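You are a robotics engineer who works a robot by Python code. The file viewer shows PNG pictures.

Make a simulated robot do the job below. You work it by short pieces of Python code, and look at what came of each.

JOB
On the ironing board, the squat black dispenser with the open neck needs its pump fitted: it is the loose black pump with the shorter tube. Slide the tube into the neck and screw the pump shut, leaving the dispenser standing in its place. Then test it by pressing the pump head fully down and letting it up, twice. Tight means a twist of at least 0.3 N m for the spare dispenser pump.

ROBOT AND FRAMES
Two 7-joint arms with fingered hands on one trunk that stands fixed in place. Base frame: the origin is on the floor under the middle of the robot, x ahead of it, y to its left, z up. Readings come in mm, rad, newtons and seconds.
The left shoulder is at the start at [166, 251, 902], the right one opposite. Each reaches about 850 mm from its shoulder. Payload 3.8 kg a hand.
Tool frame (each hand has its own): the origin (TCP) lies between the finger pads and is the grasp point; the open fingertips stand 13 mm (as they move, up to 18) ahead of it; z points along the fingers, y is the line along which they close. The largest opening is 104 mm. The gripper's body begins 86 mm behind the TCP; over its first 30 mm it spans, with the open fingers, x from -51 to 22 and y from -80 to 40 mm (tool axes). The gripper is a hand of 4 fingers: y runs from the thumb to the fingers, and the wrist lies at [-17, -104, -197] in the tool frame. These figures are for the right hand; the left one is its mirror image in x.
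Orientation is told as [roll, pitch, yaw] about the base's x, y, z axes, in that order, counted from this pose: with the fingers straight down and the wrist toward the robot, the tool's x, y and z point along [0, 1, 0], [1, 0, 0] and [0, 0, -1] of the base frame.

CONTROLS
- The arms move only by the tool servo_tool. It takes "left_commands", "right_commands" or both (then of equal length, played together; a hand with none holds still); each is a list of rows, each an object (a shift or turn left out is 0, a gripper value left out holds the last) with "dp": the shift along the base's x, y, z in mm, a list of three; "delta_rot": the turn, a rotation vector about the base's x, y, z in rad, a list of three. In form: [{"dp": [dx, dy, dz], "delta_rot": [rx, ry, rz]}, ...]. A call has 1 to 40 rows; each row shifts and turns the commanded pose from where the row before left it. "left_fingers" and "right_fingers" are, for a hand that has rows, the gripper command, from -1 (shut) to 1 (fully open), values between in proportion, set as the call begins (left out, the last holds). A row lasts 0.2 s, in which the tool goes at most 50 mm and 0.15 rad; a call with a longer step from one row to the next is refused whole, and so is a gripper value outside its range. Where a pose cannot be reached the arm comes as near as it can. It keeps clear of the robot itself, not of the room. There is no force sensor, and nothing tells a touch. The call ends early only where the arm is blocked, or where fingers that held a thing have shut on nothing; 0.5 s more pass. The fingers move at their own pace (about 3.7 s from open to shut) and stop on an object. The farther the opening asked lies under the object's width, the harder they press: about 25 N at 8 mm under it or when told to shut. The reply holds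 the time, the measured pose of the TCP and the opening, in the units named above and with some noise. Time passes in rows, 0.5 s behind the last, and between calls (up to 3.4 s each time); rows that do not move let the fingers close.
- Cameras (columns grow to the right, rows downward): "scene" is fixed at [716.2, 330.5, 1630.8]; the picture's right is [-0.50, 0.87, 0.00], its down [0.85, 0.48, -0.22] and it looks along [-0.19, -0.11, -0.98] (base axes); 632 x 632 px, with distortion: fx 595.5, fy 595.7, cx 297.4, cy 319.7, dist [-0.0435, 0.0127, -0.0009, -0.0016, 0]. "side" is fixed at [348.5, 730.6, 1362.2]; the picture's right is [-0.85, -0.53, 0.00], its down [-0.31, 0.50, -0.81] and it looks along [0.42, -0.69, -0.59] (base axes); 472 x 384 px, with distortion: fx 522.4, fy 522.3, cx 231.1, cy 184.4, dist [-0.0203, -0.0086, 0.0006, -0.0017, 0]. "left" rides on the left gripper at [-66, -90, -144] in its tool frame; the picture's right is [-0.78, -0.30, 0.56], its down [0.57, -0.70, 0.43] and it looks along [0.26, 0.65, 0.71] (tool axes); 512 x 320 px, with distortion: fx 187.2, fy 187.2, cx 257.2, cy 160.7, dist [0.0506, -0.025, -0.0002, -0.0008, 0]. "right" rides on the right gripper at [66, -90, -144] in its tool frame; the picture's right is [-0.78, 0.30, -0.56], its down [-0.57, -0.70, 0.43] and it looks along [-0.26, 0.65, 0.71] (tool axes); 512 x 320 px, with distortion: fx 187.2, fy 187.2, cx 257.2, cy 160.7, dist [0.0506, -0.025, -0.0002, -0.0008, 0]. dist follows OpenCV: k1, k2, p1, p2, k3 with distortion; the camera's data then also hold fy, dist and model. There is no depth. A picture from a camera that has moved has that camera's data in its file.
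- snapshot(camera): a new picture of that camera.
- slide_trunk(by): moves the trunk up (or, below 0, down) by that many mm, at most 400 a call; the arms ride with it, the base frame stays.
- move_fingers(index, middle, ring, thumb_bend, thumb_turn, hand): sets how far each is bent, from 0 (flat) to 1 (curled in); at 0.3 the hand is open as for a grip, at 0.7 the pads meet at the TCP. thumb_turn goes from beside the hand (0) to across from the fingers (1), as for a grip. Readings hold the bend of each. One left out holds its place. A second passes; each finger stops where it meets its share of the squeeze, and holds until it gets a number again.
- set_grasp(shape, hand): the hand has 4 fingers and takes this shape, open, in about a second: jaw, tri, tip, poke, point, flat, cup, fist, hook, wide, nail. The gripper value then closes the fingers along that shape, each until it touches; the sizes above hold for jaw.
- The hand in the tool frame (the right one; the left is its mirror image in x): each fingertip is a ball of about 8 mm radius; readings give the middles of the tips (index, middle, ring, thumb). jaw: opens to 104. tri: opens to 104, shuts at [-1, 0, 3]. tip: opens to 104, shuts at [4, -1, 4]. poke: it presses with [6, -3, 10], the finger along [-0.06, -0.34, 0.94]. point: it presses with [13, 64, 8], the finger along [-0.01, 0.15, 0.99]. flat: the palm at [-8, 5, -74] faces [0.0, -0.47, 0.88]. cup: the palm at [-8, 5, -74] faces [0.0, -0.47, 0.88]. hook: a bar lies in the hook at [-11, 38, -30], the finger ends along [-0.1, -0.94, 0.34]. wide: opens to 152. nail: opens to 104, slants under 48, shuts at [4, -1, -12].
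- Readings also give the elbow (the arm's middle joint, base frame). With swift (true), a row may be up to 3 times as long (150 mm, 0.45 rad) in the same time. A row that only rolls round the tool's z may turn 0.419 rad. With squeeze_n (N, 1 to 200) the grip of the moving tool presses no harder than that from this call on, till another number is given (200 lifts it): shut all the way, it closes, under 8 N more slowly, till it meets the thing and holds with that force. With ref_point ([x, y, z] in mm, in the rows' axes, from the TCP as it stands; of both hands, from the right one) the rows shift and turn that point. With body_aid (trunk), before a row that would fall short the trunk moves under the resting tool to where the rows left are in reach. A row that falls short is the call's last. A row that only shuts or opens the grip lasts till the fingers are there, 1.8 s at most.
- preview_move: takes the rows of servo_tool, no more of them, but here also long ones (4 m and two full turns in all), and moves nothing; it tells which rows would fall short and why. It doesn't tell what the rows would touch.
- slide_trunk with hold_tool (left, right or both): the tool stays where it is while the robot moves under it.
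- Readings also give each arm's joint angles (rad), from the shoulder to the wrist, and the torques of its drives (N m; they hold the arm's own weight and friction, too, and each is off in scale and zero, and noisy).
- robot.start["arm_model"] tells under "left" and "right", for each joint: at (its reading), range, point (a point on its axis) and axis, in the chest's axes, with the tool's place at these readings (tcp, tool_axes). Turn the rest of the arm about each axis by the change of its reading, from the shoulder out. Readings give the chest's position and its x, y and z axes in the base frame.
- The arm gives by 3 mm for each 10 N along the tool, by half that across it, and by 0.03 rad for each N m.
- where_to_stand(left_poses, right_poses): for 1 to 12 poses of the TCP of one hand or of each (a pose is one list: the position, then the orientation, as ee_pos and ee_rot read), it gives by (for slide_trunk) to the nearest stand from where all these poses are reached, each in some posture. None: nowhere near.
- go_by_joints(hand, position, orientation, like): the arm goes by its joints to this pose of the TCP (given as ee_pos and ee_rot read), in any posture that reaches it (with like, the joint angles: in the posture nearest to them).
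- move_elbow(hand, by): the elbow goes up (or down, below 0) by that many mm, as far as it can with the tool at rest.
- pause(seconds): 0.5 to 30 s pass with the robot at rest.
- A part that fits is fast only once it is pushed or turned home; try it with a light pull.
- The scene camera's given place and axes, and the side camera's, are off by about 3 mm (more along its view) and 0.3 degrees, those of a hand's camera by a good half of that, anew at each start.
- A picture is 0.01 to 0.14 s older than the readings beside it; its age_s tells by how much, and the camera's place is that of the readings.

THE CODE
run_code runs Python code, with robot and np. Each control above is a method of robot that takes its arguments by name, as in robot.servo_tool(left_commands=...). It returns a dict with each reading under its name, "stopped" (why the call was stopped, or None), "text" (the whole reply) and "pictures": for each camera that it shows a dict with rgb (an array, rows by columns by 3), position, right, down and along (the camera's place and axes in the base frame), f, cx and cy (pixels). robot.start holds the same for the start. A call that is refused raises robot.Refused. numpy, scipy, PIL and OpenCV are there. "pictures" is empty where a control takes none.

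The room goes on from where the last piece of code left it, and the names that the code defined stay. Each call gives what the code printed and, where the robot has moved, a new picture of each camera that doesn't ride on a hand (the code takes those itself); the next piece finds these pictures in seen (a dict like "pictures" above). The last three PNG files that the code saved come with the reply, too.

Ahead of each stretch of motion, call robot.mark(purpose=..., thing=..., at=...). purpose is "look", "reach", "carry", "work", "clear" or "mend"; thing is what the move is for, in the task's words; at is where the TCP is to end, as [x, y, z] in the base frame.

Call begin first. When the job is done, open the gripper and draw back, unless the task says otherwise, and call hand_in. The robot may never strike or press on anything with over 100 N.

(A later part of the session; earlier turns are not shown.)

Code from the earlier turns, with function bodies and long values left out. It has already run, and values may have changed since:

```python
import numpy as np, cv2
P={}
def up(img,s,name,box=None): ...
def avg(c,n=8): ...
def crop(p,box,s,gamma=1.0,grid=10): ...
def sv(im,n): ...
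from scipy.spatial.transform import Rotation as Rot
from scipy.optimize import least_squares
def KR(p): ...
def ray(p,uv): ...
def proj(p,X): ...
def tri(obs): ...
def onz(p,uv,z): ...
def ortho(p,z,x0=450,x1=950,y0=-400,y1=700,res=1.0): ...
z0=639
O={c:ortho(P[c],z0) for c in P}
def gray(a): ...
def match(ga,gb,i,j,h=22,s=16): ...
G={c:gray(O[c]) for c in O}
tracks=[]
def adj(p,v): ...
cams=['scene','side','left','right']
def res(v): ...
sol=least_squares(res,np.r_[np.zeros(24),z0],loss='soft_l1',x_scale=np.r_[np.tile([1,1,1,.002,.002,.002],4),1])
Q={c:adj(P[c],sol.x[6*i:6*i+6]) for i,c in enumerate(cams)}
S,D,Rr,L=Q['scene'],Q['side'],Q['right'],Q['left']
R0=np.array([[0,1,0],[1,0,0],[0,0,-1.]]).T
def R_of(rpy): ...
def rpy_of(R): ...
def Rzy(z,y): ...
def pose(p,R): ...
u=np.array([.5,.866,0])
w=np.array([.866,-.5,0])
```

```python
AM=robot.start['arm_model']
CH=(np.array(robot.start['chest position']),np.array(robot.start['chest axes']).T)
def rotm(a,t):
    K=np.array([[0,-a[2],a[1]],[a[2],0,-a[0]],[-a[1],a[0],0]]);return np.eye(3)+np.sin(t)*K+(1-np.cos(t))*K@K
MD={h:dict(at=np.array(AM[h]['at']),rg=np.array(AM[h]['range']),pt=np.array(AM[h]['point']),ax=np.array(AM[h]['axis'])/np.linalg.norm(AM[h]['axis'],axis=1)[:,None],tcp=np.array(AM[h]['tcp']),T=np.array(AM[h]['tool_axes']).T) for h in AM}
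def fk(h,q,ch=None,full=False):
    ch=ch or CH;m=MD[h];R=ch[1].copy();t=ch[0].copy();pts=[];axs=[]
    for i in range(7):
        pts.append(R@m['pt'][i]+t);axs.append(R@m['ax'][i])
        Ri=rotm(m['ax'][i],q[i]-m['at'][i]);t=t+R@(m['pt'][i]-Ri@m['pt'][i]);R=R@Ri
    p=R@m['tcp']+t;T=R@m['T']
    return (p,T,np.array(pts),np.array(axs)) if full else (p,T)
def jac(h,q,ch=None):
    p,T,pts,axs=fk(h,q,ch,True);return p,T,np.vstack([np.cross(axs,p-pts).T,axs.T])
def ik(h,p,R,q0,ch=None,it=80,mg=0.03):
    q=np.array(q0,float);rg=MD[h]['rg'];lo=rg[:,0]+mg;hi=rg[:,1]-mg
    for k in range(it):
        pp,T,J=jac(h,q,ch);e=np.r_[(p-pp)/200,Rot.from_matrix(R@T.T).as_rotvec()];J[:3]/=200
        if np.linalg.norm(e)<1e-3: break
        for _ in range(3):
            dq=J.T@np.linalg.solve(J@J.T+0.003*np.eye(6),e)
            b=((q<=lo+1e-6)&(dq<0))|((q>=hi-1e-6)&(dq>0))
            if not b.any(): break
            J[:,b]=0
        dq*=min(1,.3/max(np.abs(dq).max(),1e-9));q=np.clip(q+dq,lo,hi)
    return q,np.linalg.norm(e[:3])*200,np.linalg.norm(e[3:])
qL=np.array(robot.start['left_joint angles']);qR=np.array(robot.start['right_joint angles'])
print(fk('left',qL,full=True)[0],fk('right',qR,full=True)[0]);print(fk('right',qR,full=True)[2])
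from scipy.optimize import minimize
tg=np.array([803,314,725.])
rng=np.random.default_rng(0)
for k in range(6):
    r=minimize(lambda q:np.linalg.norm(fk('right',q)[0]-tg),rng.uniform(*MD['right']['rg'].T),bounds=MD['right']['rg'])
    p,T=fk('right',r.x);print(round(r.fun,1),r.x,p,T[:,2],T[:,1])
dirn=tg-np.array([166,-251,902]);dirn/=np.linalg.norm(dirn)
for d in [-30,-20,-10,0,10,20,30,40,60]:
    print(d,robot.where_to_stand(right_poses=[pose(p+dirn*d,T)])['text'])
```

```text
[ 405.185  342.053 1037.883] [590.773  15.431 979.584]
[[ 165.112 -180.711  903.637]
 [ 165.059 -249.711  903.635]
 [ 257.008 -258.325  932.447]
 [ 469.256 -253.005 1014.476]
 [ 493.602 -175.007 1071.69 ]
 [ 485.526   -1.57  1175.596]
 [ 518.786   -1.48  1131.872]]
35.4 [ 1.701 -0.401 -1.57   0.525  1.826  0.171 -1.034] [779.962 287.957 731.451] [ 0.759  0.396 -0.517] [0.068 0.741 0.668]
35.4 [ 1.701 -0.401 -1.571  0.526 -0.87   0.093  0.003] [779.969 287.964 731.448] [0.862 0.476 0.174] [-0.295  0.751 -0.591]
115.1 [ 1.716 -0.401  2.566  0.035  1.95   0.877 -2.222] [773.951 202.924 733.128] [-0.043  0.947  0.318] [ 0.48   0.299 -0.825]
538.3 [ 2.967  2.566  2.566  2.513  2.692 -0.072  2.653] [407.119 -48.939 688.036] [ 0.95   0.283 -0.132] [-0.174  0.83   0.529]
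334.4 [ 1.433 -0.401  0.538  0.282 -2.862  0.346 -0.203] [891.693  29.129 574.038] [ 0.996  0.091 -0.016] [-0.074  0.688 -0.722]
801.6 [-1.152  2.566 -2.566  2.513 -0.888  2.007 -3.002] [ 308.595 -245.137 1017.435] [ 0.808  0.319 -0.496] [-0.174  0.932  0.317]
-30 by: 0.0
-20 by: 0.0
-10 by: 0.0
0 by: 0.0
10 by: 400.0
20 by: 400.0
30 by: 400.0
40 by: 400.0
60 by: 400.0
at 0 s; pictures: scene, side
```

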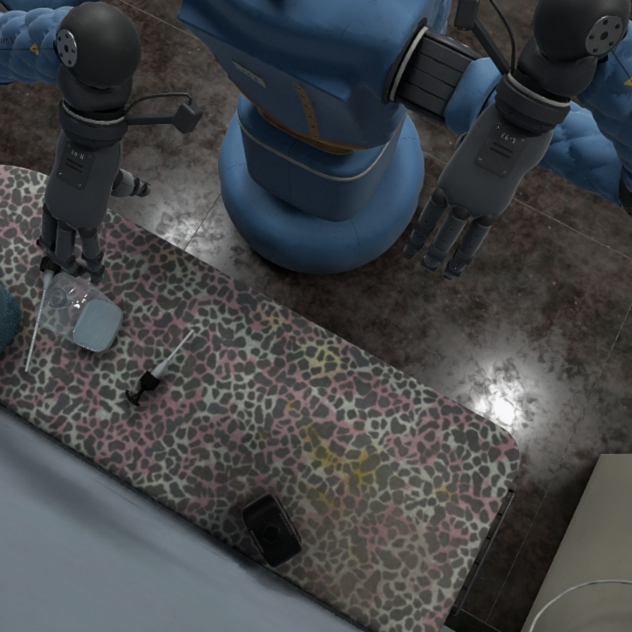

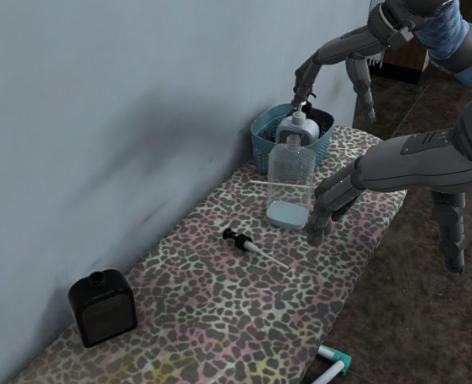

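```python
import time
def wts(l=None,r=None):
    kw={}
    if l: kw['left_poses']=l
    if r: kw['right_poses']=r
    return robot.where_to_stand(**kw)['by']
p0,T0=fk('right',[1.701,-0.401,-1.57,0.525,1.826,0.171,-1.034])
t=time.time()
print([(d,wts(r=[pose(p0+dirn*d,T0)])) for d in [-30,-20,-10,0,5,10,20,30,40,60,80,100]],time.time()-t)
# other rolls of the hand about the arm line
hd=np.array([17,104,197.]);hd/=np.linalg.norm(hd)
for a in range(0,360,45):
    T=rotm(T0@hd,np.radians(a))@T0
    print(a,T[:,2],T[:,1],[(d,wts(r=[pose(p0+dirn*d,T)])) for d in [-20,-10,0,10,20,30,50]])
print(robot.where_to_stand(right_poses=[pose(p0+dirn*30,T0)]))
```

```text
[(-30, 0.0), (-20, None), (-10, None), (0, None), (5, None), (10, None), (20, None), (30, None), (40, None), (60, None), (80, None), (100, None)] 0.4676551818847656
0 [ 0.759  0.396 -0.517] [0.069 0.74  0.668] [(-20, None), (-10, None), (0, None), (10, None), (20, None), (30, None), (50, None)]
45 [ 0.489  0.608 -0.625] [0.582 0.306 0.753] [(-20, None), (-10, None), (0, None), (10, None), (20, None), (30, None), (50, None)]
90 [ 0.269  0.845 -0.463] [ 0.932 -0.107  0.346] [(-20, None), (-10, None), (0, None), (10, None), (20, None), (30, None), (50, None)]
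135 [ 0.229  0.965 -0.125] [ 0.914 -0.257 -0.314] [(-20, None), (-10, None), (0, None), (10, None), (20, None), (30, None), (50, None)]
180 [0.391 0.9   0.19 ] [ 0.538 -0.056 -0.841] [(-20, None), (-10, None), (0, None), (10, None), (20, None), (30, None), (50, None)]
225 [0.662 0.687 0.299] [ 0.025  0.378 -0.926] [(-20, None), (-10, None), (0, None), (10, None), (20, None), (30, None), (50, None)]
270 [0.882 0.451 0.137] [-0.325  0.791 -0.519] [(-20, None), (-10, None), (0, None), (10, None), (20, None), (30, None), (50, None)]
315 [ 0.922  0.33  -0.201] [-0.306  0.941  0.142] [(-20, None), (-10, None), (0, None), (10, None), (20, None), (30, None), (50, None)]
{'stopped': None, 'text': 'by: None', 'by': None, 'pictures': {}}
at 0 s; pictures: scene, side
```

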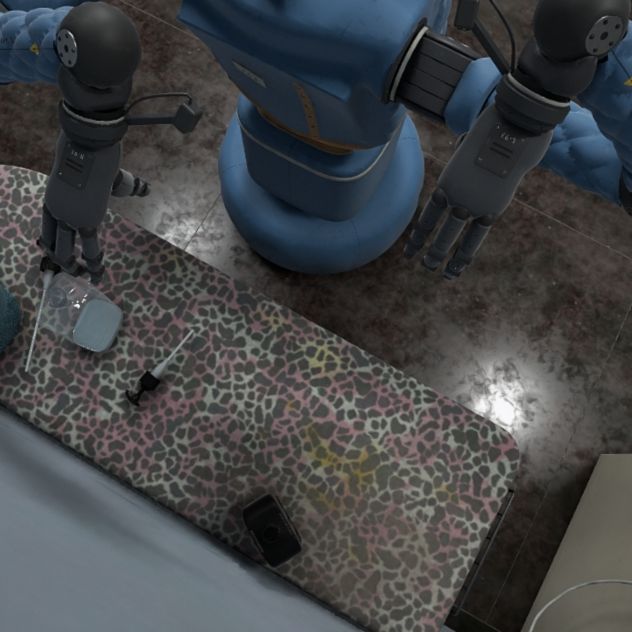

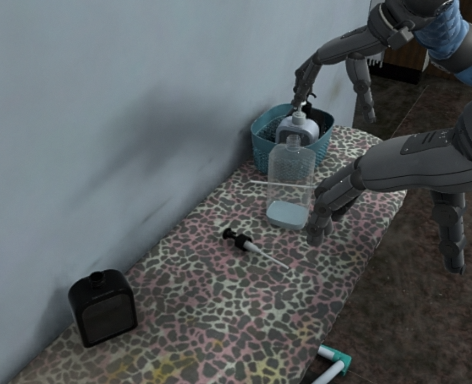

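```python
sh=np.array([165,251,903.])
for el in [-60,-40,-20,-10,0,10,20,40]:
    e=np.radians(el);dv=np.array([np.cos(e),0.15,np.sin(e)]);dv/=np.linalg.norm(dv)
    z=np.array([np.cos(e-.486),0.15,np.sin(e-.486)]);T=Rzy(z,dv)
    print(el,[(d,wts(l=[pose(sh+dv*d,T)])) for d in range(810,910,10)])
r=robot.snapshot(camera='side');print(r.keys())
neck=np.array([825,351,767.])
for yaw in range(-90,91,10):
    T=R_of([0,0,np.radians(yaw)]);q,ep,er=ik('left',neck+[0,0,5],T,qL)
    print(yaw,wts(l=[pose(neck+[0,0,5],T)]),q,round(ep,1),round(er,3))
```

```text
-60 [(810, 0.0), (820, None), (830, None), (840, None), (850, None), (860, None), (870, None), (880, None), (890, None), (900, None)]
-40 [(810, 0.0), (820, None), (830, None), (840, None), (850, None), (860, None), (870, None), (880, None), (890, None), (900, None)]
-20 [(810, 0.0), (820, None), (830, None), (840, None), (850, None), (860, None), (870, None), (880, None), (890, None), (900, None)]
-10 [(810, 0.0), (820, None), (830, None), (840, None), (850, None), (860, None), (870, None), (880, None), (890, None), (900, None)]
0 [(810, 0.0), (820, None), (830, None), (840, None), (850, None), (860, None), (870, None), (880, None), (890, None), (900, None)]
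10 [(810, 0.0), (820, None), (830, None), (840, None), (850, None), (860, None), (870, None), (880, None), (890, None), (900, None)]
20 [(810, 0.0), (820, None), (830, None), (840, None), (850, None), (860, None), (870, None), (880, None), (890, None), (900, None)]
40 [(810, 100.0), (820, 100.0), (830, 200.0), (840, 200.0), (850, None), (860, None), (870, None), (880, None), (890, None), (900, None)]
dict_keys(['stopped', 'text', 'taken', 'pictures'])
-90 None [ 2.083  0.327 -1.482  0.065  2.124 -1.723 -1.728] 69.3 0.102
-80 None [ 2.077  0.533 -1.565  0.476  2.179 -1.425 -1.439] 40.4 0.136
-70 None [ 2.061  0.497 -1.496  0.396  2.129 -1.454 -1.314] 41.0 0.058
-60 None [ 2.062  0.482 -1.495  0.365  2.092 -1.389 -1.181] 27.8 0.035
-50 None [ 2.067  0.478 -1.508  0.366  2.049 -1.312 -1.024] 13.7 0.015
-40 None [ 2.071  0.466 -1.501  0.361  1.97  -1.247 -0.855] 0.1 0.0
-30 None [ 2.076  0.602 -1.539  0.675  1.85  -1.113 -0.503] 0.1 0.0
-20 0.0 [ 2.09   0.659 -1.575  0.835  1.713 -1.046 -0.198] 0.0 0.0
-10 0.0 [ 2.108  0.685 -1.61   0.943  1.569 -1.024  0.098] 0.1 0.0
0 0.0 [ 2.124  0.689 -1.64   1.012  1.432 -1.044  0.374] 0.0 0.0
10 0.0 [ 2.137  0.675 -1.665  1.049  1.317 -1.096  0.623] 0.0 0.0
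20 0.0 [ 2.147  0.645 -1.686  1.057  1.231 -1.17   0.84 ] 0.0 0.0
30 0.0 [ 2.154  0.602 -1.705  1.036  1.172 -1.255  1.027] 0.0 0.0
40 0.0 [ 2.156  0.547 -1.721  0.985  1.138 -1.343  1.186] 0.1 0.0
50 0.0 [ 2.154  0.478 -1.735  0.899  1.123 -1.429  1.318] 0.0 0.0
60 None [ 2.147  0.394 -1.747  0.771  1.121 -1.508  1.422] 0.0 0.0
70 None [ 2.131  0.28  -1.758  0.569  1.128 -1.569  1.486] 0.1 0.0
80 None [ 2.1    0.111 -1.771  0.237  1.134 -1.589  1.484] 3.0 0.013
90 None [ 2.119  0.177 -1.795  0.396  1.159 -1.706  1.71 ] 17.6 0.03
at 0 s; pictures: scene, side
```

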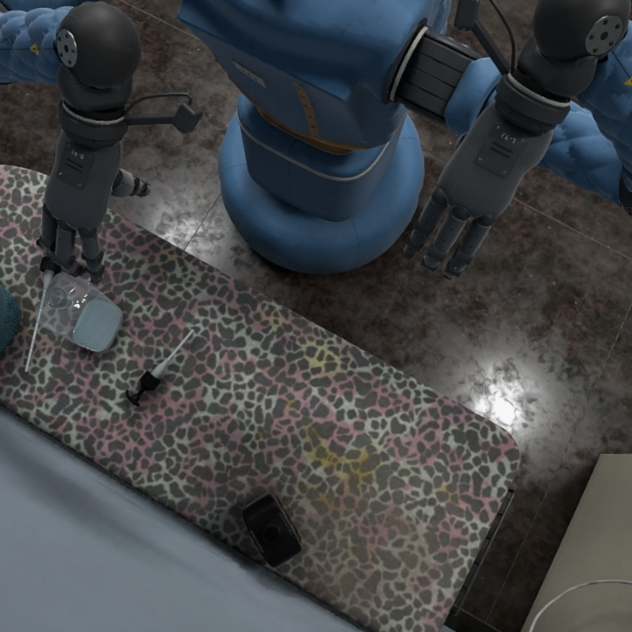

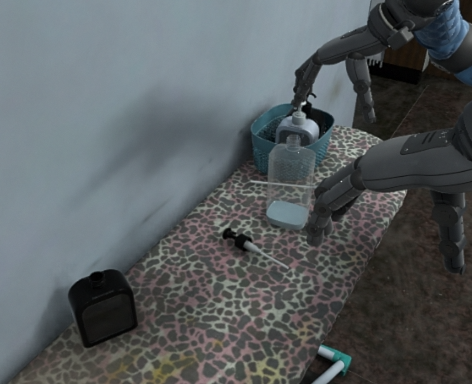

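```python
st=robot.start
def cur(h,r=None):
    r=r or st; return np.array(r[h+'_ee_pos'],float),R_of(r[h+'_ee_rot'])
def rows_long(p,R,wps):
    out=[]
    for p2,R2 in wps:
        out.append({'dp':[float(v) for v in np.array(p2)-p],'delta_rot':[float(v) for v in Rot.from_matrix(R2@R.T).as_rotvec()]});p,R=np.array(p2,float),R2
    return out
def prev(h,wps):
    return robot.preview_move(**{h+'_commands':rows_long(*cur(h),wps)})['text']
T=rotm(T0@hd,np.radians(110))@T0
for d in [-30,-15,0,10,20,30,40]:
    print(d,p0+dirn*d,prev('right',[(p0+dirn*(d-80)+[0,0,60],T),(p0+dirn*d,T)]))
for yaw in [-30,-40,-50,-60,60,70,80,90]:
    print(yaw,prev('left',[(neck+[0,0,5],R0),(neck+[0,0,5],R_of([0,0,np.radians(yaw)]))]))
```

```text
-30 [758.401 268.03  737.521] every row is in reach
right fingertips at the last pose, as now bent (base frame): [[816.0, 261.0, 753.0], [817.0, 254.0, 731.0], [814.0, 242.0, 709.0], [699.0, 281.0, 735.0]]
-15 [769.388 277.775 734.468] every row is in reach
right fingertips at the last pose, as now bent (base frame): [[827.0, 270.0, 750.0], [828.0, 263.0, 728.0], [825.0, 252.0, 706.0], [710.0, 291.0, 732.0]]
0 [780.375 287.52  731.415] every row is in reach
right fingertips at the last pose, as now bent (base frame): [[838.0, 280.0, 747.0], [839.0, 273.0, 725.0], [836.0, 262.0, 703.0], [721.0, 300.0, 729.0]]
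10 [787.7   294.017 729.38 ] right hand would fall short: row 2 (row 2: joint 2 at its end (1 is at the shoulder); short by 8.0 mm and 0.0 rad; the last pose is in reach with the trunk moved by -50.0 mm; with body_aid the robot looks for a place from which the rows are in reach)
right fingertips at the last pose, as now bent (base frame): [[845.0, 286.0, 745.0], [846.0, 280.0, 723.0], [844.0, 268.0, 701.0], [728.0, 307.0, 727.0]]
20 [795.024 300.513 727.345] right hand would fall short: row 2 (row 2: joint 2 at its end (1 is at the shoulder); short by 20.0 mm and 0.0 rad; the last pose is in reach with the trunk moved by -50.0 mm; with body_aid the robot looks for a place from which the rows are in reach)
right fingertips at the last pose, as now bent (base frame): [[852.0, 293.0, 743.0], [853.0, 286.0, 721.0], [851.0, 275.0, 699.0], [736.0, 313.0, 725.0]]
30 [802.349 307.01  725.31 ] right hand would fall short: row 2 (row 2: joint 2 at its end (1 is at the shoulder); short by 32.0 mm and 0.0 rad; no clear posture reaches the last pose from here; with body_aid the robot looks for a place from which the rows are in reach)
right fingertips at the last pose, as now bent (base frame): [[860.0, 299.0, 741.0], [861.0, 293.0, 719.0], [858.0, 281.0, 697.0], [743.0, 320.0, 723.0]]
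40 [809.674 313.507 723.274] right hand would fall short: row 2 (row 2: joint 2 at its end (1 is at the shoulder); short by 45.0 mm and 0.0 rad; no clear posture reaches the last pose from here; with body_aid the robot looks for a place from which the rows are in reach)
right fingertips at the last pose, as now bent (base frame): [[867.0, 306.0, 739.0], [868.0, 299.0, 717.0], [866.0, 288.0, 695.0], [750.0, 326.0, 721.0]]
-30 every row is in reach
left fingertips at the last pose, as now bent (base frame): [[870.0, 311.0, 770.0], [882.0, 330.0, 769.0], [894.0, 351.0, 773.0], [773.0, 381.0, 772.0]]
-40 every row is in reach
left fingertips at the last pose, as now bent (base frame): [[862.0, 304.0, 770.0], [878.0, 321.0, 769.0], [893.0, 339.0, 773.0], [779.0, 389.0, 772.0]]
-50 left hand would fall short: row 2 (row 2: the arm is stretched; short by 2.0 mm and 0.14 rad; the last pose is in reach with the trunk moved by -50.0 mm; with body_aid the robot looks for a place from which the rows are in reach)
left fingertips at the last pose, as now bent (base frame): [[853.0, 298.0, 770.0], [872.0, 312.0, 769.0], [890.0, 327.0, 773.0], [786.0, 397.0, 772.0]]
-60 left hand would fall short: row 2 (row 2: the arm is stretched; short by 2.0 mm and 0.314 rad; no clear posture reaches the last pose from here; it does with the tool turned by [0.262, -0.454, 0.0] rad about the base axes; with body_aid the robot looks for a place from which the rows are in reach)
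left fingertips at the last pose, as now bent (base frame): [[844.0, 294.0, 770.0], [864.0, 304.0, 769.0], [885.0, 316.0, 773.0], [795.0, 403.0, 772.0]]
60 every row is in reach
left fingertips at the last pose, as now bent (base frame): [[865.0, 396.0, 770.0], [845.0, 408.0, 769.0], [824.0, 420.0, 773.0], [795.0, 299.0, 772.0]]
70 every row is in reach
left fingertips at the last pose, as now bent (base frame): [[856.0, 402.0, 770.0], [835.0, 411.0, 769.0], [812.0, 419.0, 773.0], [804.0, 294.0, 772.0]]
80 every row is in reach
left fingertips at the last pose, as now bent (base frame): [[847.0, 407.0, 770.0], [824.0, 412.0, 769.0], [801.0, 416.0, 773.0], [814.0, 292.0, 772.0]]
90 left hand would fall short: row 2 (row 2: the arm is stretched; short by 1.0 mm and 0.192 rad; no clear posture reaches the last pose from here; it does with the tool turned by [0.0, -0.524, 0.0] rad about the base axes; with body_aid the robot looks for a place from which the rows are in reach)
left fingertips at the last pose, as now bent (base frame): [[837.0, 410.0, 770.0], [814.0, 411.0, 769.0], [790.0, 411.0, 773.0], [825.0, 291.0, 772.0]]
at 0 s; pictures: scene, side
```

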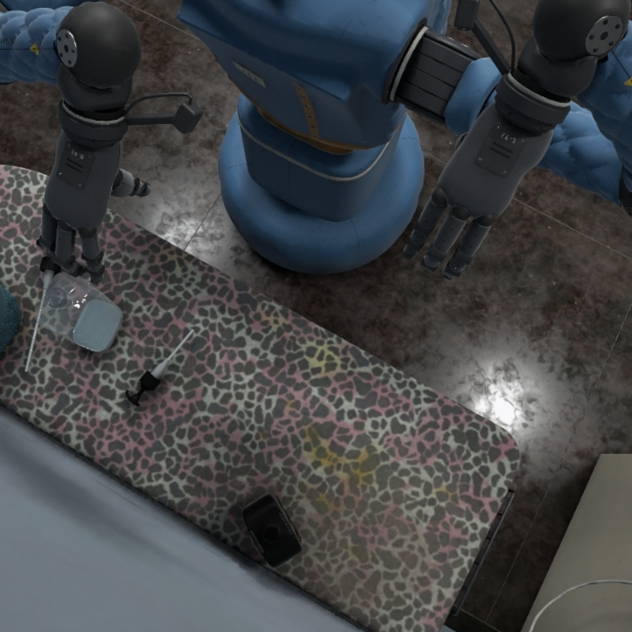

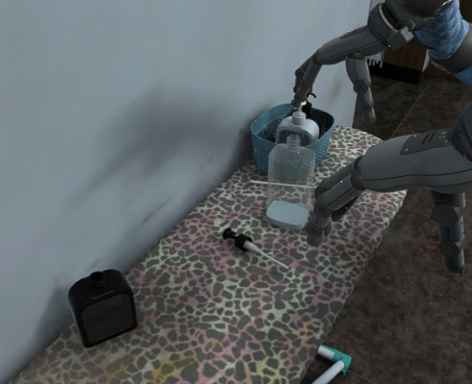

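```python
LOG=[]
def upd(r,tag=''):
    global st,CH
    st=r;CH=(np.array(r['chest position']),np.array(r['chest axes']).T) if 'chest position' in r else CH
    LOG.append((tag,{k:v for k,v in r.items() if k not in('pictures',)}))
    if r['stopped']: print('STOPPED',r['stopped'])
    return r
robot.mark(purpose='reach',thing='loose black pump with the shorter tube',at=[729,61,658])
r=upd(robot.slide_trunk(by=-60));print(r['text'])
r=upd(robot.set_grasp(shape='tri',hand='left'));print(r['text'])
print(fk('left',st['left_joint angles'],full=True)[0],fk('left',st['left_joint angles'],full=True)[2])
```

```text
clock: 1.3
left_ee_pos: [441.0, 342.1, 959.4]
left_ee_rot: [-0.002, 0.065, -0.001]
left_width: 103.8
left_shape: jaw
left_bend: [0.3, 0.3, 0.3, 0.3, 0.98]
left_fingertips: [[-11.4, 59.2, 3.4], [11.0, 60.4, 4.1], [35.7, 60.1, -0.5], [-0.5, -59.8, 0.7]]
left_joint angles: [2.988, 1.255, -1.312, 2.056, 1.965, -2.019, 0.906]
left_joint torques: [5.49, -6.71, 3.32, -4.07, -0.57, 0.43, -0.1]
left_elbow: [269.2, 547.1, 943.8]
right_ee_pos: [596.0, 15.7, 916.6]
right_ee_rot: [-0.003, 0.001, 0.0]
right_width: 103.7
right_shape: jaw
right_bend: [0.3, 0.3, 0.3, 0.3, 0.98]
right_fingertips: [[12.6, 58.8, 3.3], [-11.7, 60.4, 3.6], [-35.0, 60.1, -0.1], [0.3, -60.4, 0.5]]
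right_joint angles: [2.435, 0.117, -1.084, 1.618, 1.281, -2.021, 1.363]
right_joint torques: [12.39, 2.51, 5.96, -2.12, -0.83, 0.14, 0.0]
right_elbow: [493.6, -264.2, 970.4]
trunk travel left (down, up): [0.0, 756.0]
chest position: [183.1, 1.5, 846.9]
chest axes: [[0.8777, -0.0006, -0.4792], [0.0, 1.0, -0.0012], [0.4792, 0.0011, 0.8777]]
the left hand was carried 29.0 mm aside
clock: 2.2
left_ee_pos: [443.0, 342.4, 956.6]
left_ee_rot: [-0.002, 0.067, -0.001]
left_width: 103.9
left_shape: tri
left_bend: [0.3, 0.3, 0.92, 0.3, 0.98]
left_fingertips: [[-11.4, 59.2, 3.4], [11.0, 60.4, 4.1], [31.0, -8.2, -48.7], [-0.5, -59.8, 0.7]]
left_joint angles: [2.986, 1.257, -1.312, 2.056, 1.963, -2.018, 0.906]
left_joint torques: [5.97, -7.22, 3.7, -4.08, -0.48, 0.34, -0.03]
left_elbow: [270.7, 547.1, 945.1]
right_ee_pos: [596.7, 15.8, 915.3]
right_ee_rot: [-0.003, 0.003, -0.002]
right_width: 103.7
right_shape: jaw
right_bend: [0.3, 0.3, 0.3, 0.3, 0.98]
right_fingertips: [[12.6, 58.8, 3.3], [-11.7, 60.4, 3.6], [-35.0, 60.1, -0.1], [0.3, -60.4, 0.5]]
right_joint angles: [2.431, 0.119, -1.084, 1.62, 1.281, -2.021, 1.365]
right_joint torques: [13.24, 1.89, 5.99, -1.55, -0.76, 0.09, 0.03]
right_elbow: [494.9, -263.8, 970.3]
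trunk travel left (down, up): [0.0, 756.0]
chest position: [184.0, 1.4, 847.0]
chest axes: [[0.8773, -0.0006, -0.48], [0.0, 1.0, -0.0013], [0.48, 0.0011, 0.8773]]
[437.076 341.566 960.268] [[ 197.112  181.791  839.478]
 [ 197.068  250.891  839.519]
 [ 215.212  342.879  863.258]
 [ 267.919  548.706  944.845]
 [ 299.166  502.091 1027.246]
 [ 344.874  358.882 1162.81 ]
 [ 375.17   358.808 1116.921]]
at 2 s; pictures: scene, side
```

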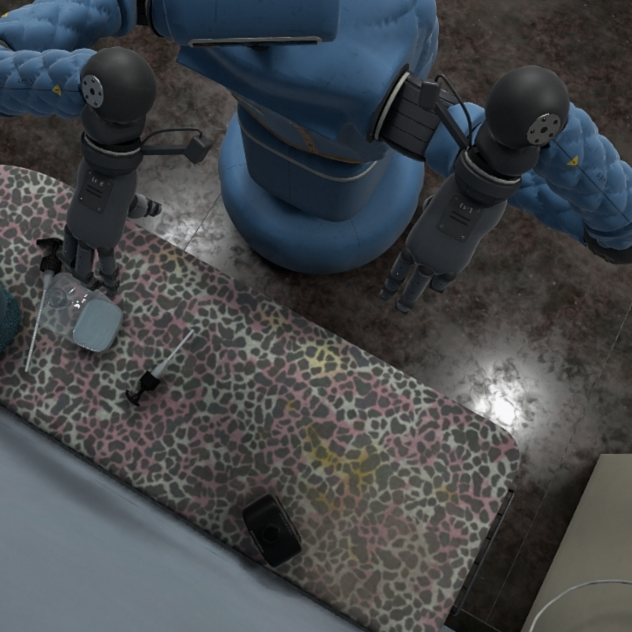

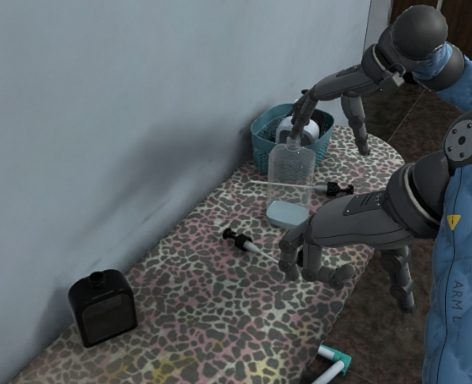

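```python
V={c:sol.x[6*i:6*i+6].copy() for i,c in enumerate(cams)}
print('long pump tube',np.linalg.norm(np.diff(onz(S,[(26,371),(48,271)],656),axis=0)),'short',np.linalg.norm(np.diff(onz(S,[(192.5,329.3),(153.5,375.5)],656),axis=0)))
az=np.radians(-8.7);a=np.array([np.cos(az),np.sin(az),0])
Rpick=R_of([0,0,az-np.pi/2]);print(Rpick)
col=np.array([729,61,658.])
def Rside(phi,down=0):
    f=np.radians(phi);d=np.radians(down)
    return Rzy([np.cos(f)*np.cos(d),np.sin(f)*np.cos(d),-np.sin(d)],[np.sin(f),-np.cos(f),0])
q=np.array(st['left_joint angles'])
wps=[(col+[-20,30,110],Rpick),(col+[0,0,50],Rpick),(col,Rpick),(col+[0,0,80],Rpick),(np.array([740,200,850.]),Rside(10,45)),(neck+[0,0,130],Rside(25)),(neck+[0,0,5],Rside(25))]
def simpath(h,q,p,R,wps,n=8,show=True):
    for p2,R2 in wps:
        rv=Rot.from_matrix(R2@R.T).as_rotvec()
        for s in np.linspace(0,1,n+1)[1:]:
            q,ep,er=ik(h,p+(p2-p)*s,Rot.from_rotvec(rv*s).as_matrix()@R,q)
        p,R=p2,R2
        if show: print(p,q,round(ep,1),round(er,3),'elbow',fk(h,q,full=True)[2][3],'wrist',fk(h,q,full=True)[2][5])
    return q
simpath('left',q,*cur('left'),wps)
print(prev('left',wps))
```

```text
long pump tube 174.5235562842672 short 99.10869798392945
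[[ 0.988 -0.151  0.   ]
 [-0.151 -0.988  0.   ]
 [ 0.     0.    -1.   ]]
[709.  91. 768.] [ 2.211  0.408 -1.408  1.085  2.133 -1.475 -0.987] 0.0 0.0 elbow [500.735 352.003 888.575] wrist [741.521 191.656 964.55 ]
[729.  61. 708.] [ 2.121  0.311 -1.44   0.981  2.091 -1.395 -1.059] 0.1 0.0 elbow [512.376 321.452 860.73 ] wrist [761.395 161.665 904.532]
[729.  61. 658.] [ 2.042  0.324 -1.463  1.008  2.063 -1.323 -1.093] 0.0 0.0 elbow [512.104 325.611 835.117] wrist [761.506 161.656 854.551]
[729.  61. 738.] [ 2.169  0.294 -1.426  0.945  2.109 -1.443 -1.046] 0.1 0.0 elbow [512.045 316.305 876.357] wrist [761.378 161.677 934.533]
[740. 200. 850.] [ 2.36   0.921 -1.452  1.801  1.54  -0.939 -0.687] 0.0 0.0 elbow [405.103 489.878 906.115] wrist [ 596.775  280.765 1000.959]
[825. 351. 897.] [ 2.124  1.126 -1.413  1.822  0.423 -0.531 -0.396] 0.0 0.0 elbow [361.821 529.255 853.59 ] wrist [602.72  362.574 913.966]
[825. 351. 772.] [ 1.7    1.123 -1.263  1.837 -0.126 -0.48  -0.035] 0.0 0.0 elbow [354.418 529.263 788.676] wrist [602.72  362.518 788.907]
every row is in reach
left fingertips at the last pose, as now bent (base frame): [[850.0, 298.0, 761.0], [851.0, 297.0, 784.0], [775.0, 337.0, 803.0], [798.0, 405.0, 773.0]]
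at 2 s; pictures: scene, side
```

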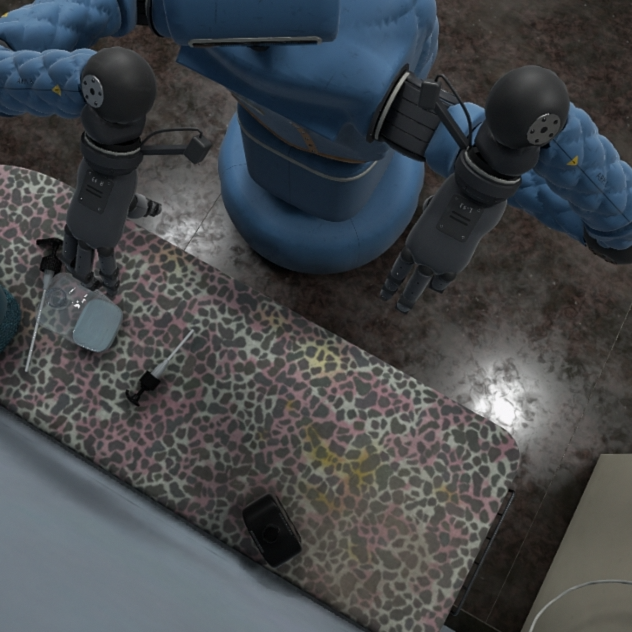

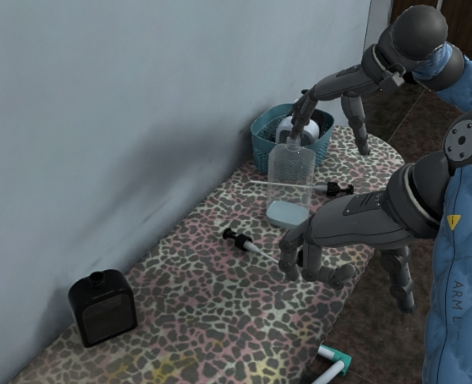

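```python
from scipy.interpolate import PchipInterpolator
from scipy.spatial.transform import Slerp
def path(p,R,wps,v=32,wv=0.11,nmin=2,ease=True):
    ps=[np.array(p,float)]+[np.array(w[0],float) for w in wps];Rs=[R]+[w[1] for w in wps]
    d=[max(np.linalg.norm(ps[i+1]-ps[i])/v,np.linalg.norm(Rot.from_matrix(Rs[i+1]@Rs[i].T).as_rotvec())/wv,1e-3) for i in range(len(wps))]
    t=np.r_[0,np.cumsum(d)];fp=PchipInterpolator(t,np.array(ps));fr=Slerp(t,Rot.from_matrix(np.array(Rs)))
    n=max(nmin,int(np.ceil(t[-1]))+(2 if ease else 0))
    wgt=np.ones(n)
    if ease and n>=5: wgt[[0,-1]]=.35;wgt[[1,-2]]=.75
    s=np.minimum(np.cumsum(wgt)/wgt.sum()*t[-1],t[-1])
    return [(fp(x),fr(x).as_matrix()) for x in s]
def gv(wd): return float(2*wd/104-1)
CMD={'left':cur('left'),'right':cur('right')}
def play(h,poses,tag='',dry=False,**kw):
    rows=rows_long(*CMD[h],poses)
    if dry: return robot.preview_move(**{h+'_commands':rows})['text']
    if 'f' in kw: kw[h+'_fingers']=kw.pop('f')
    r=upd(robot.servo_tool(**{h+'_commands':rows},**kw),tag);CMD[h]=(np.array(poses[-1][0]),poses[-1][1])
    p,R=cur(h)
    print(tag,'t',r['clock'],'pos',p,'err',p-CMD[h][0],'rot err',Rot.from_matrix(R@CMD[h][1].T).as_rotvec(),'w',r[h+'_width'])
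    return r
def go(h,wps,tag='',v=32,wv=0.11,nmin=2,**kw): return play(h,path(*CMD[h],wps,v,wv,nmin),tag,**kw)
wps=[(col+[-25,35,120],R_of([0,0,az-np.pi/2+0.12])),(col+[0,0,55],Rpick)]
print(go('left',wps,dry=True))
robot.mark(purpose='reach',thing='loose black pump with the shorter tube',at=[729,61,658])
r=go('left',wps,'prepick',f=gv(56));print(r['text'])
L1=avg('left',8);R1=avg('right',8);D1=avg('side',8)
sv(crop(L1,(0,0,512,320),2.5,0.7,50),'a.png');sv(crop(R1,(0,0,512,320),2.5,0.7,50),'b.png')
```

```text
every row is in reach
left fingertips at the last pose, as now bent (base frame): [[706.0, 4.0, 712.0], [729.0, -1.0, 711.0], [758.0, 64.0, 764.0], [736.0, 120.0, 713.0]]
prepick t 7.2 pos [728.4  60.1 717. ] err [-0.6 -0.9  4. ] rot err [-0.002  0.003  0.002] w 55.1
clock: 7.2
left_ee_pos: [728.4, 60.1, 717.0]
left_ee_rot: [-0.003, -0.002, -1.721]
left_width: 55.1
left_shape: tri
left_bend: [0.48, 0.49, 0.95, 0.49, 1.0]
left_fingertips: [[-10.4, 35.0, 4.3], [10.6, 34.7, 3.7], [31.0, -8.2, -53.3], [-0.4, -35.6, 3.2]]
left_joint angles: [2.053, 0.3, -1.243, 1.009, 1.929, -1.485, -0.988]
left_joint torques: [19.63, 0.88, 6.46, 0.12, 0.62, 0.18, -0.02]
left_elbow: [512.6, 317.3, 848.7]
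right_ee_pos: [596.8, 15.2, 914.8]
right_ee_rot: [-0.003, 0.003, -0.002]
right_width: 103.7
right_shape: jaw
right_bend: [0.3, 0.3, 0.3, 0.3, 0.98]
right_fingertips: [[12.6, 58.8, 3.3], [-11.7, 60.4, 3.6], [-35.0, 60.1, -0.1], [0.3, -60.4, 0.5]]
right_joint angles: [2.431, 0.117, -1.084, 1.623, 1.281, -2.021, 1.367]
right_joint torques: [12.86, 1.86, 6.23, -1.73, -0.77, 0.05, 0.02]
right_elbow: [494.0, -263.4, 970.8]
left joints allow a turn about the tool's z of: [0.349, -1.745]
trunk travel left (down, up): [0.0, 756.0]
chest position: [184.0, -0.4, 847.9]
chest axes: [[0.8772, -0.0002, -0.4801], [0.0001, 1.0, -0.0004], [0.4801, 0.0003, 0.8772]]
at 7 s; pictures: scene, side, a.png, b.png
```

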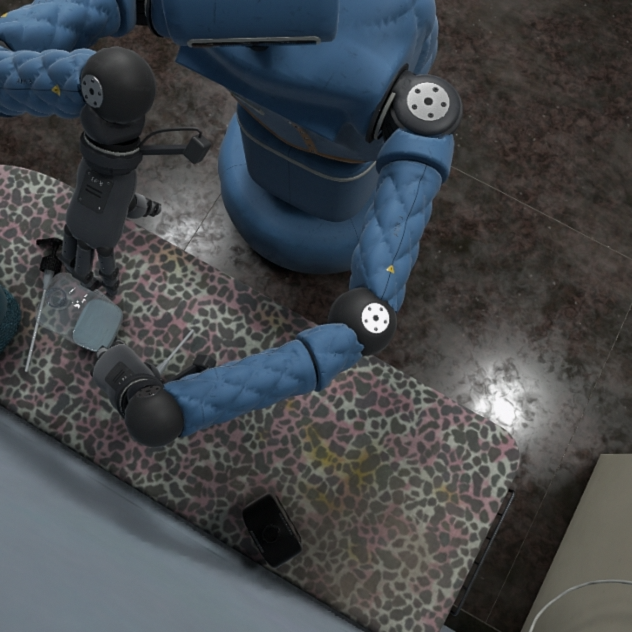

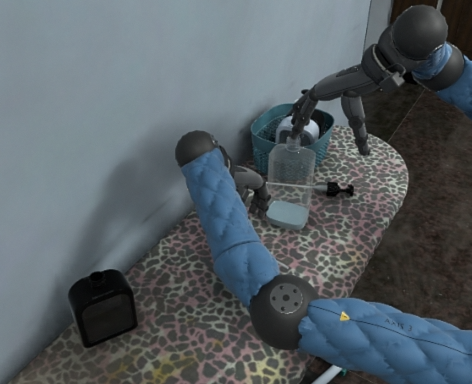

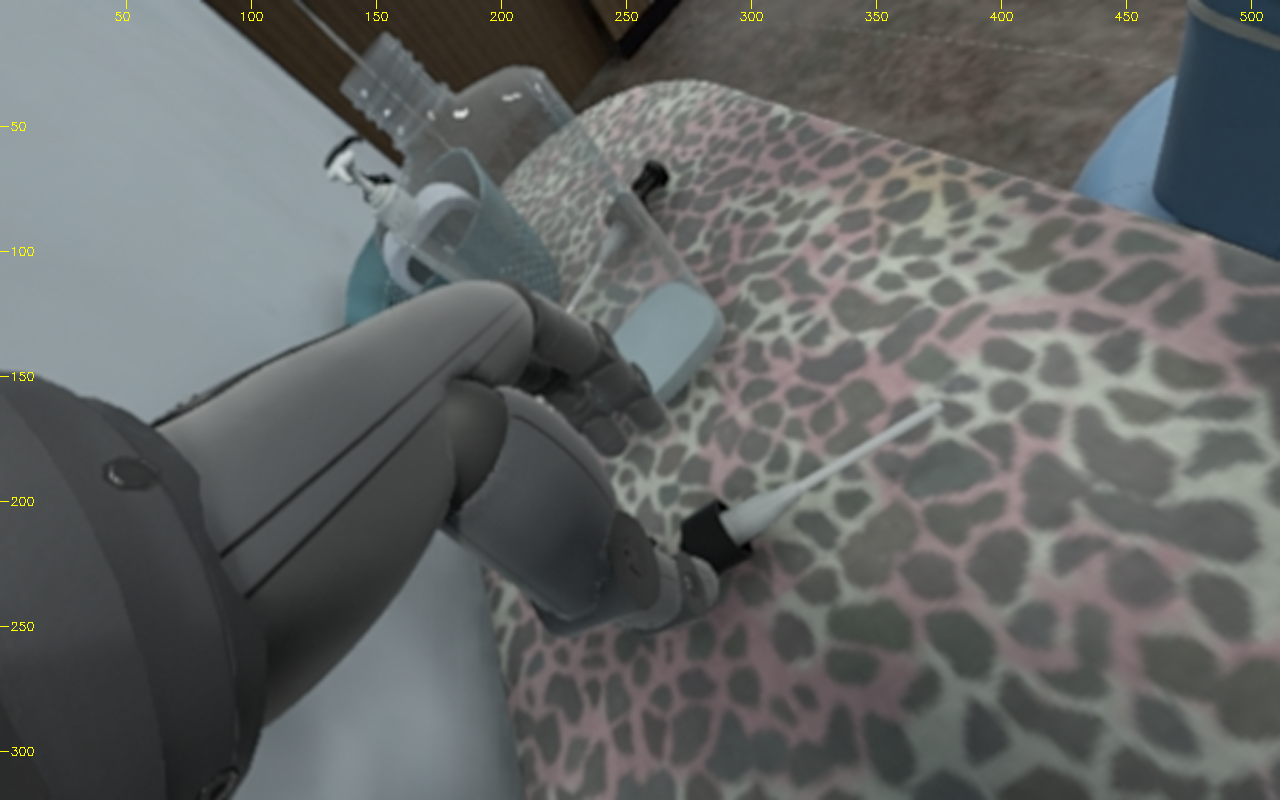

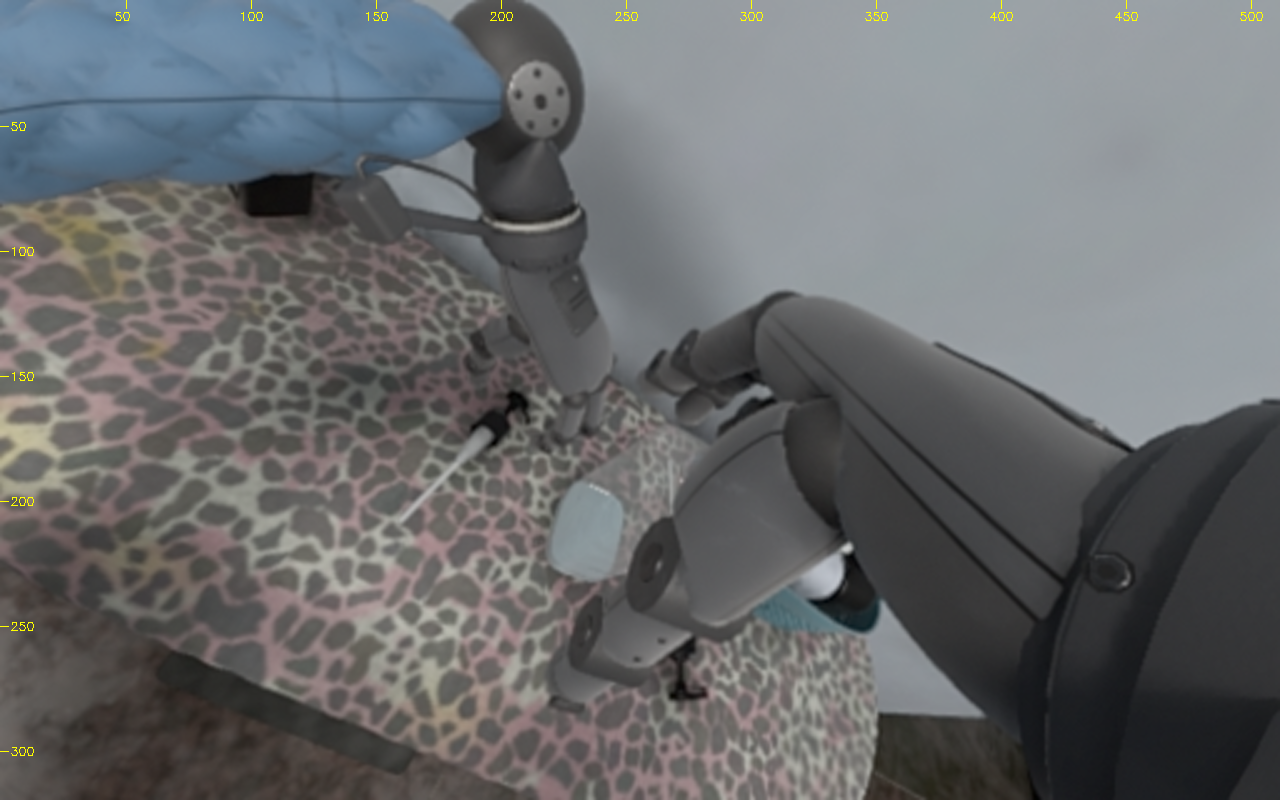

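```python
CMD['left']=cur('left')
def adjc(p,v,n=None):
    # v: error of the mount, in the camera's own axes; n: noise of this picture's pose
    K,R=KR(p);w=np.r_[R.T@v[:3],R.T@v[3:6]]
    return adj(p,w if n is None else w+n)
def tocam(p,v):
    K,R=KR(p);return np.r_[R@v[:3],R@v[3:]]
VC={c:tocam(P[c],V[c]) for c in cams};ZB=sol.x[24]
def mk_tracks(c,p):
    s=adjc(P['scene'],VC['scene']);q=adjc(p,VC[c])
    ga=gray(ortho(s,ZB));gb=gray(ortho(q,ZB));A=[];B=[]
    for x in range(545,850,20):
        for y in range(-60,580,20):
            m=match(ga,gb,950-x,700-y,h=18,s=10)
            if m: A.append(proj(s,[x,y,ZB]));B.append(proj(q,[x-m[0],y-m[1],ZB]))
    return dict(c=c,p={k:v for k,v in p.items()},A=np.array(A),B=np.array(B))
VIEWS=[mk_tracks(c,p) for c,p in [('side',P['side']),('left',P['left']),('right',P['right']),('left',L1),('right',R1)]]
print([len(v['A']) for v in VIEWS])
def calib():
    global VC,ZB,NV
    def res(v):
        s=adjc(P['scene'],v[:6]);z=v[24];out=[]
        for j,w in enumerate(VIEWS):
            i=cams.index(w['c']);n=v[25+6*j:31+6*j];q=adjc(w['p'],v[6*i:6*i+6],n)
            out.append(((proj(q,onz(s,w['A'],z))-w['B'])/0.3).ravel())
        out=[np.sign(o)*np.sqrt(2*(np.sqrt(1+o*o)-1)) for o in out]
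        for j,w in enumerate(VIEWS):
            n=v[25+6*j:31+6*j];k=1 if w['c']!='side' else .01
            out+= [n[:3]/(.3*k),n[3:]/(.001*k)]
        for i,c in enumerate(cams):
            k=1 if i<2 else .6
            out.append(v[6*i:6*i+3]/(np.array([2,2,3.5])*k));out.append(v[6*i+3:6*i+6]/(0.004*k))
        return np.concatenate(out)
    x0=np.r_[np.concatenate([VC[c] for c in cams]),ZB,np.zeros(6*len(VIEWS))];xs=np.r_[np.tile([1,1,1,.002,.002,.002],4),1,np.tile([1,1,1,.002,.002,.002],len(VIEWS))]
    so=least_squares(res,x0,x_scale=xs)
    VC={c:so.x[6*i:6*i+6] for i,c in enumerate(cams)};ZB=so.x[24];NV=so.x[25:].reshape(-1,6)
    print(so.x[:24].reshape(4,6)*[1,1,1,1000,1000,1000],'ZB',ZB,'+-',np.sqrt(np.linalg.inv(so.jac.T@so.jac)[24,24]),'rms',np.std(so.fun)*.3);print(NV*[1,1,1,1000,1000,1000])
calib()
S=adjc(P['scene'],VC['scene']);D=adjc(P['side'],VC['side']);Rr=adjc(P['right'],VC['right'],NV[2]);l1=adjc(L1,VC['left'],NV[3])
print('tip',tri([(S,(192.5,329.3)),(D,(288.3,267.7)),(Rr,(154.7,215.8))]))
print('cone end',tri([(S,(167,359.5)),(D,(260,251.5)),(Rr,(176,193))]))
print('collar mid',tri([(S,(149.5,380)),(D,(242.5,242)),(Rr,(188.5,180.5))]))
print('head top',tri([(S,(132,400.5)),(D,(225.5,232.5)),(Rr,(199.3,169.5))]))
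print('neck',tri([(S,(269.8,534.3)),(D,(96.2,276)),(Rr,(101.7,46.5))]))
def circ(c,ax,r,n=40):
    ax=np.array(ax,float);ax/=np.linalg.norm(ax);e1=np.cross(ax,[0.3,1,0.2]);e1/=np.linalg.norm(e1);e2=np.cross(ax,e1);t=np.linspace(0,2*np.pi,n)
    return np.array(c)+r*(np.outer(np.cos(t),e1)+np.outer(np.sin(t),e2))
def over(p,box,s,curves,gamma=.6,grid=10):
    im=crop(p,box,s,gamma,grid)
    for cv in curves:
        uv=(proj(p,cv).reshape(-1,2)-box[:2]+.5)*s
        if len(uv)==1: cv2.circle(im,tuple(int(x) for x in uv[0]),3,(255,0,0),-1)
        else: cv2.polylines(im,[uv.astype(np.int32)],False,(0,255,0),1,cv2.LINE_AA)
    return im
col=tri([(S,(149.5,380)),(D,(242.5,242)),(Rr,(188.5,180.5))])[0]
cv=[circ(col+a*k,a,14) for k in(-10,10)]+[np.array([col+a*44,col-a*109])]
p,R=cur('left');tips=[p+R@np.array(t) for t in st['left_fingertips']]
sv(over(l1,(220,130,390,260),7,cv+tips),'a.png');sv(over(S,(110,345,180,415),12,cv),'b.png');sv(over(D,(210,215,280,275),12,cv),'c.png')
```

```text
[271, 379, 308, 89, 214]
[[-0.729  2.413 -1.154  4.355  1.441 -1.516]
 [ 1.072 -1.733  0.209 -0.347  1.604  0.582]
 [-0.381  1.251  2.525 -3.05   3.411 -1.819]
 [ 0.449 -1.258  1.302 -2.022 -1.453  0.262]] ZB 640.3369721294682 +- 1.1423622016066743 rms 0.1366303148018666
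[[-0.    -0.     0.     0.     0.    -0.   ]
 [-0.103  0.09  -0.087  0.773  1.079  0.595]
 [ 0.491  0.031 -0.189 -0.075 -1.19   0.564]
 [-0.026 -0.086  0.031 -0.225  1.282 -0.33 ]
 [-0.411 -0.015  0.219  0.177  1.593 -0.688]]
tip (array([623.483,  75.884, 654.847]), [array([-0.1, -0.2]), array([-0.4, -0.1]), array([-0.1,  0.2])])
cone end (array([688.239,  67.501, 657.371]), [array([0.2, 0. ]), array([0.1, 0. ]), array([ 0.2, -0.1])])
collar mid (array([731.731,  60.547, 656.243]), [array([0.1, 0.3]), array([ 0.2, -0.1]), array([0., 0.])])
head top (array([774.869,  54.121, 656.538]), [array([-0. ,  0.6]), array([ 0.5, -0.1]), array([-0., -0.])])
neck (array([827.409, 351.624, 765.699]), [array([ 0.3, -0.4]), array([-0.2,  0.1]), array([0.4, 0. ])])
at 7 s; pictures: a.png, b.png, c.png
```

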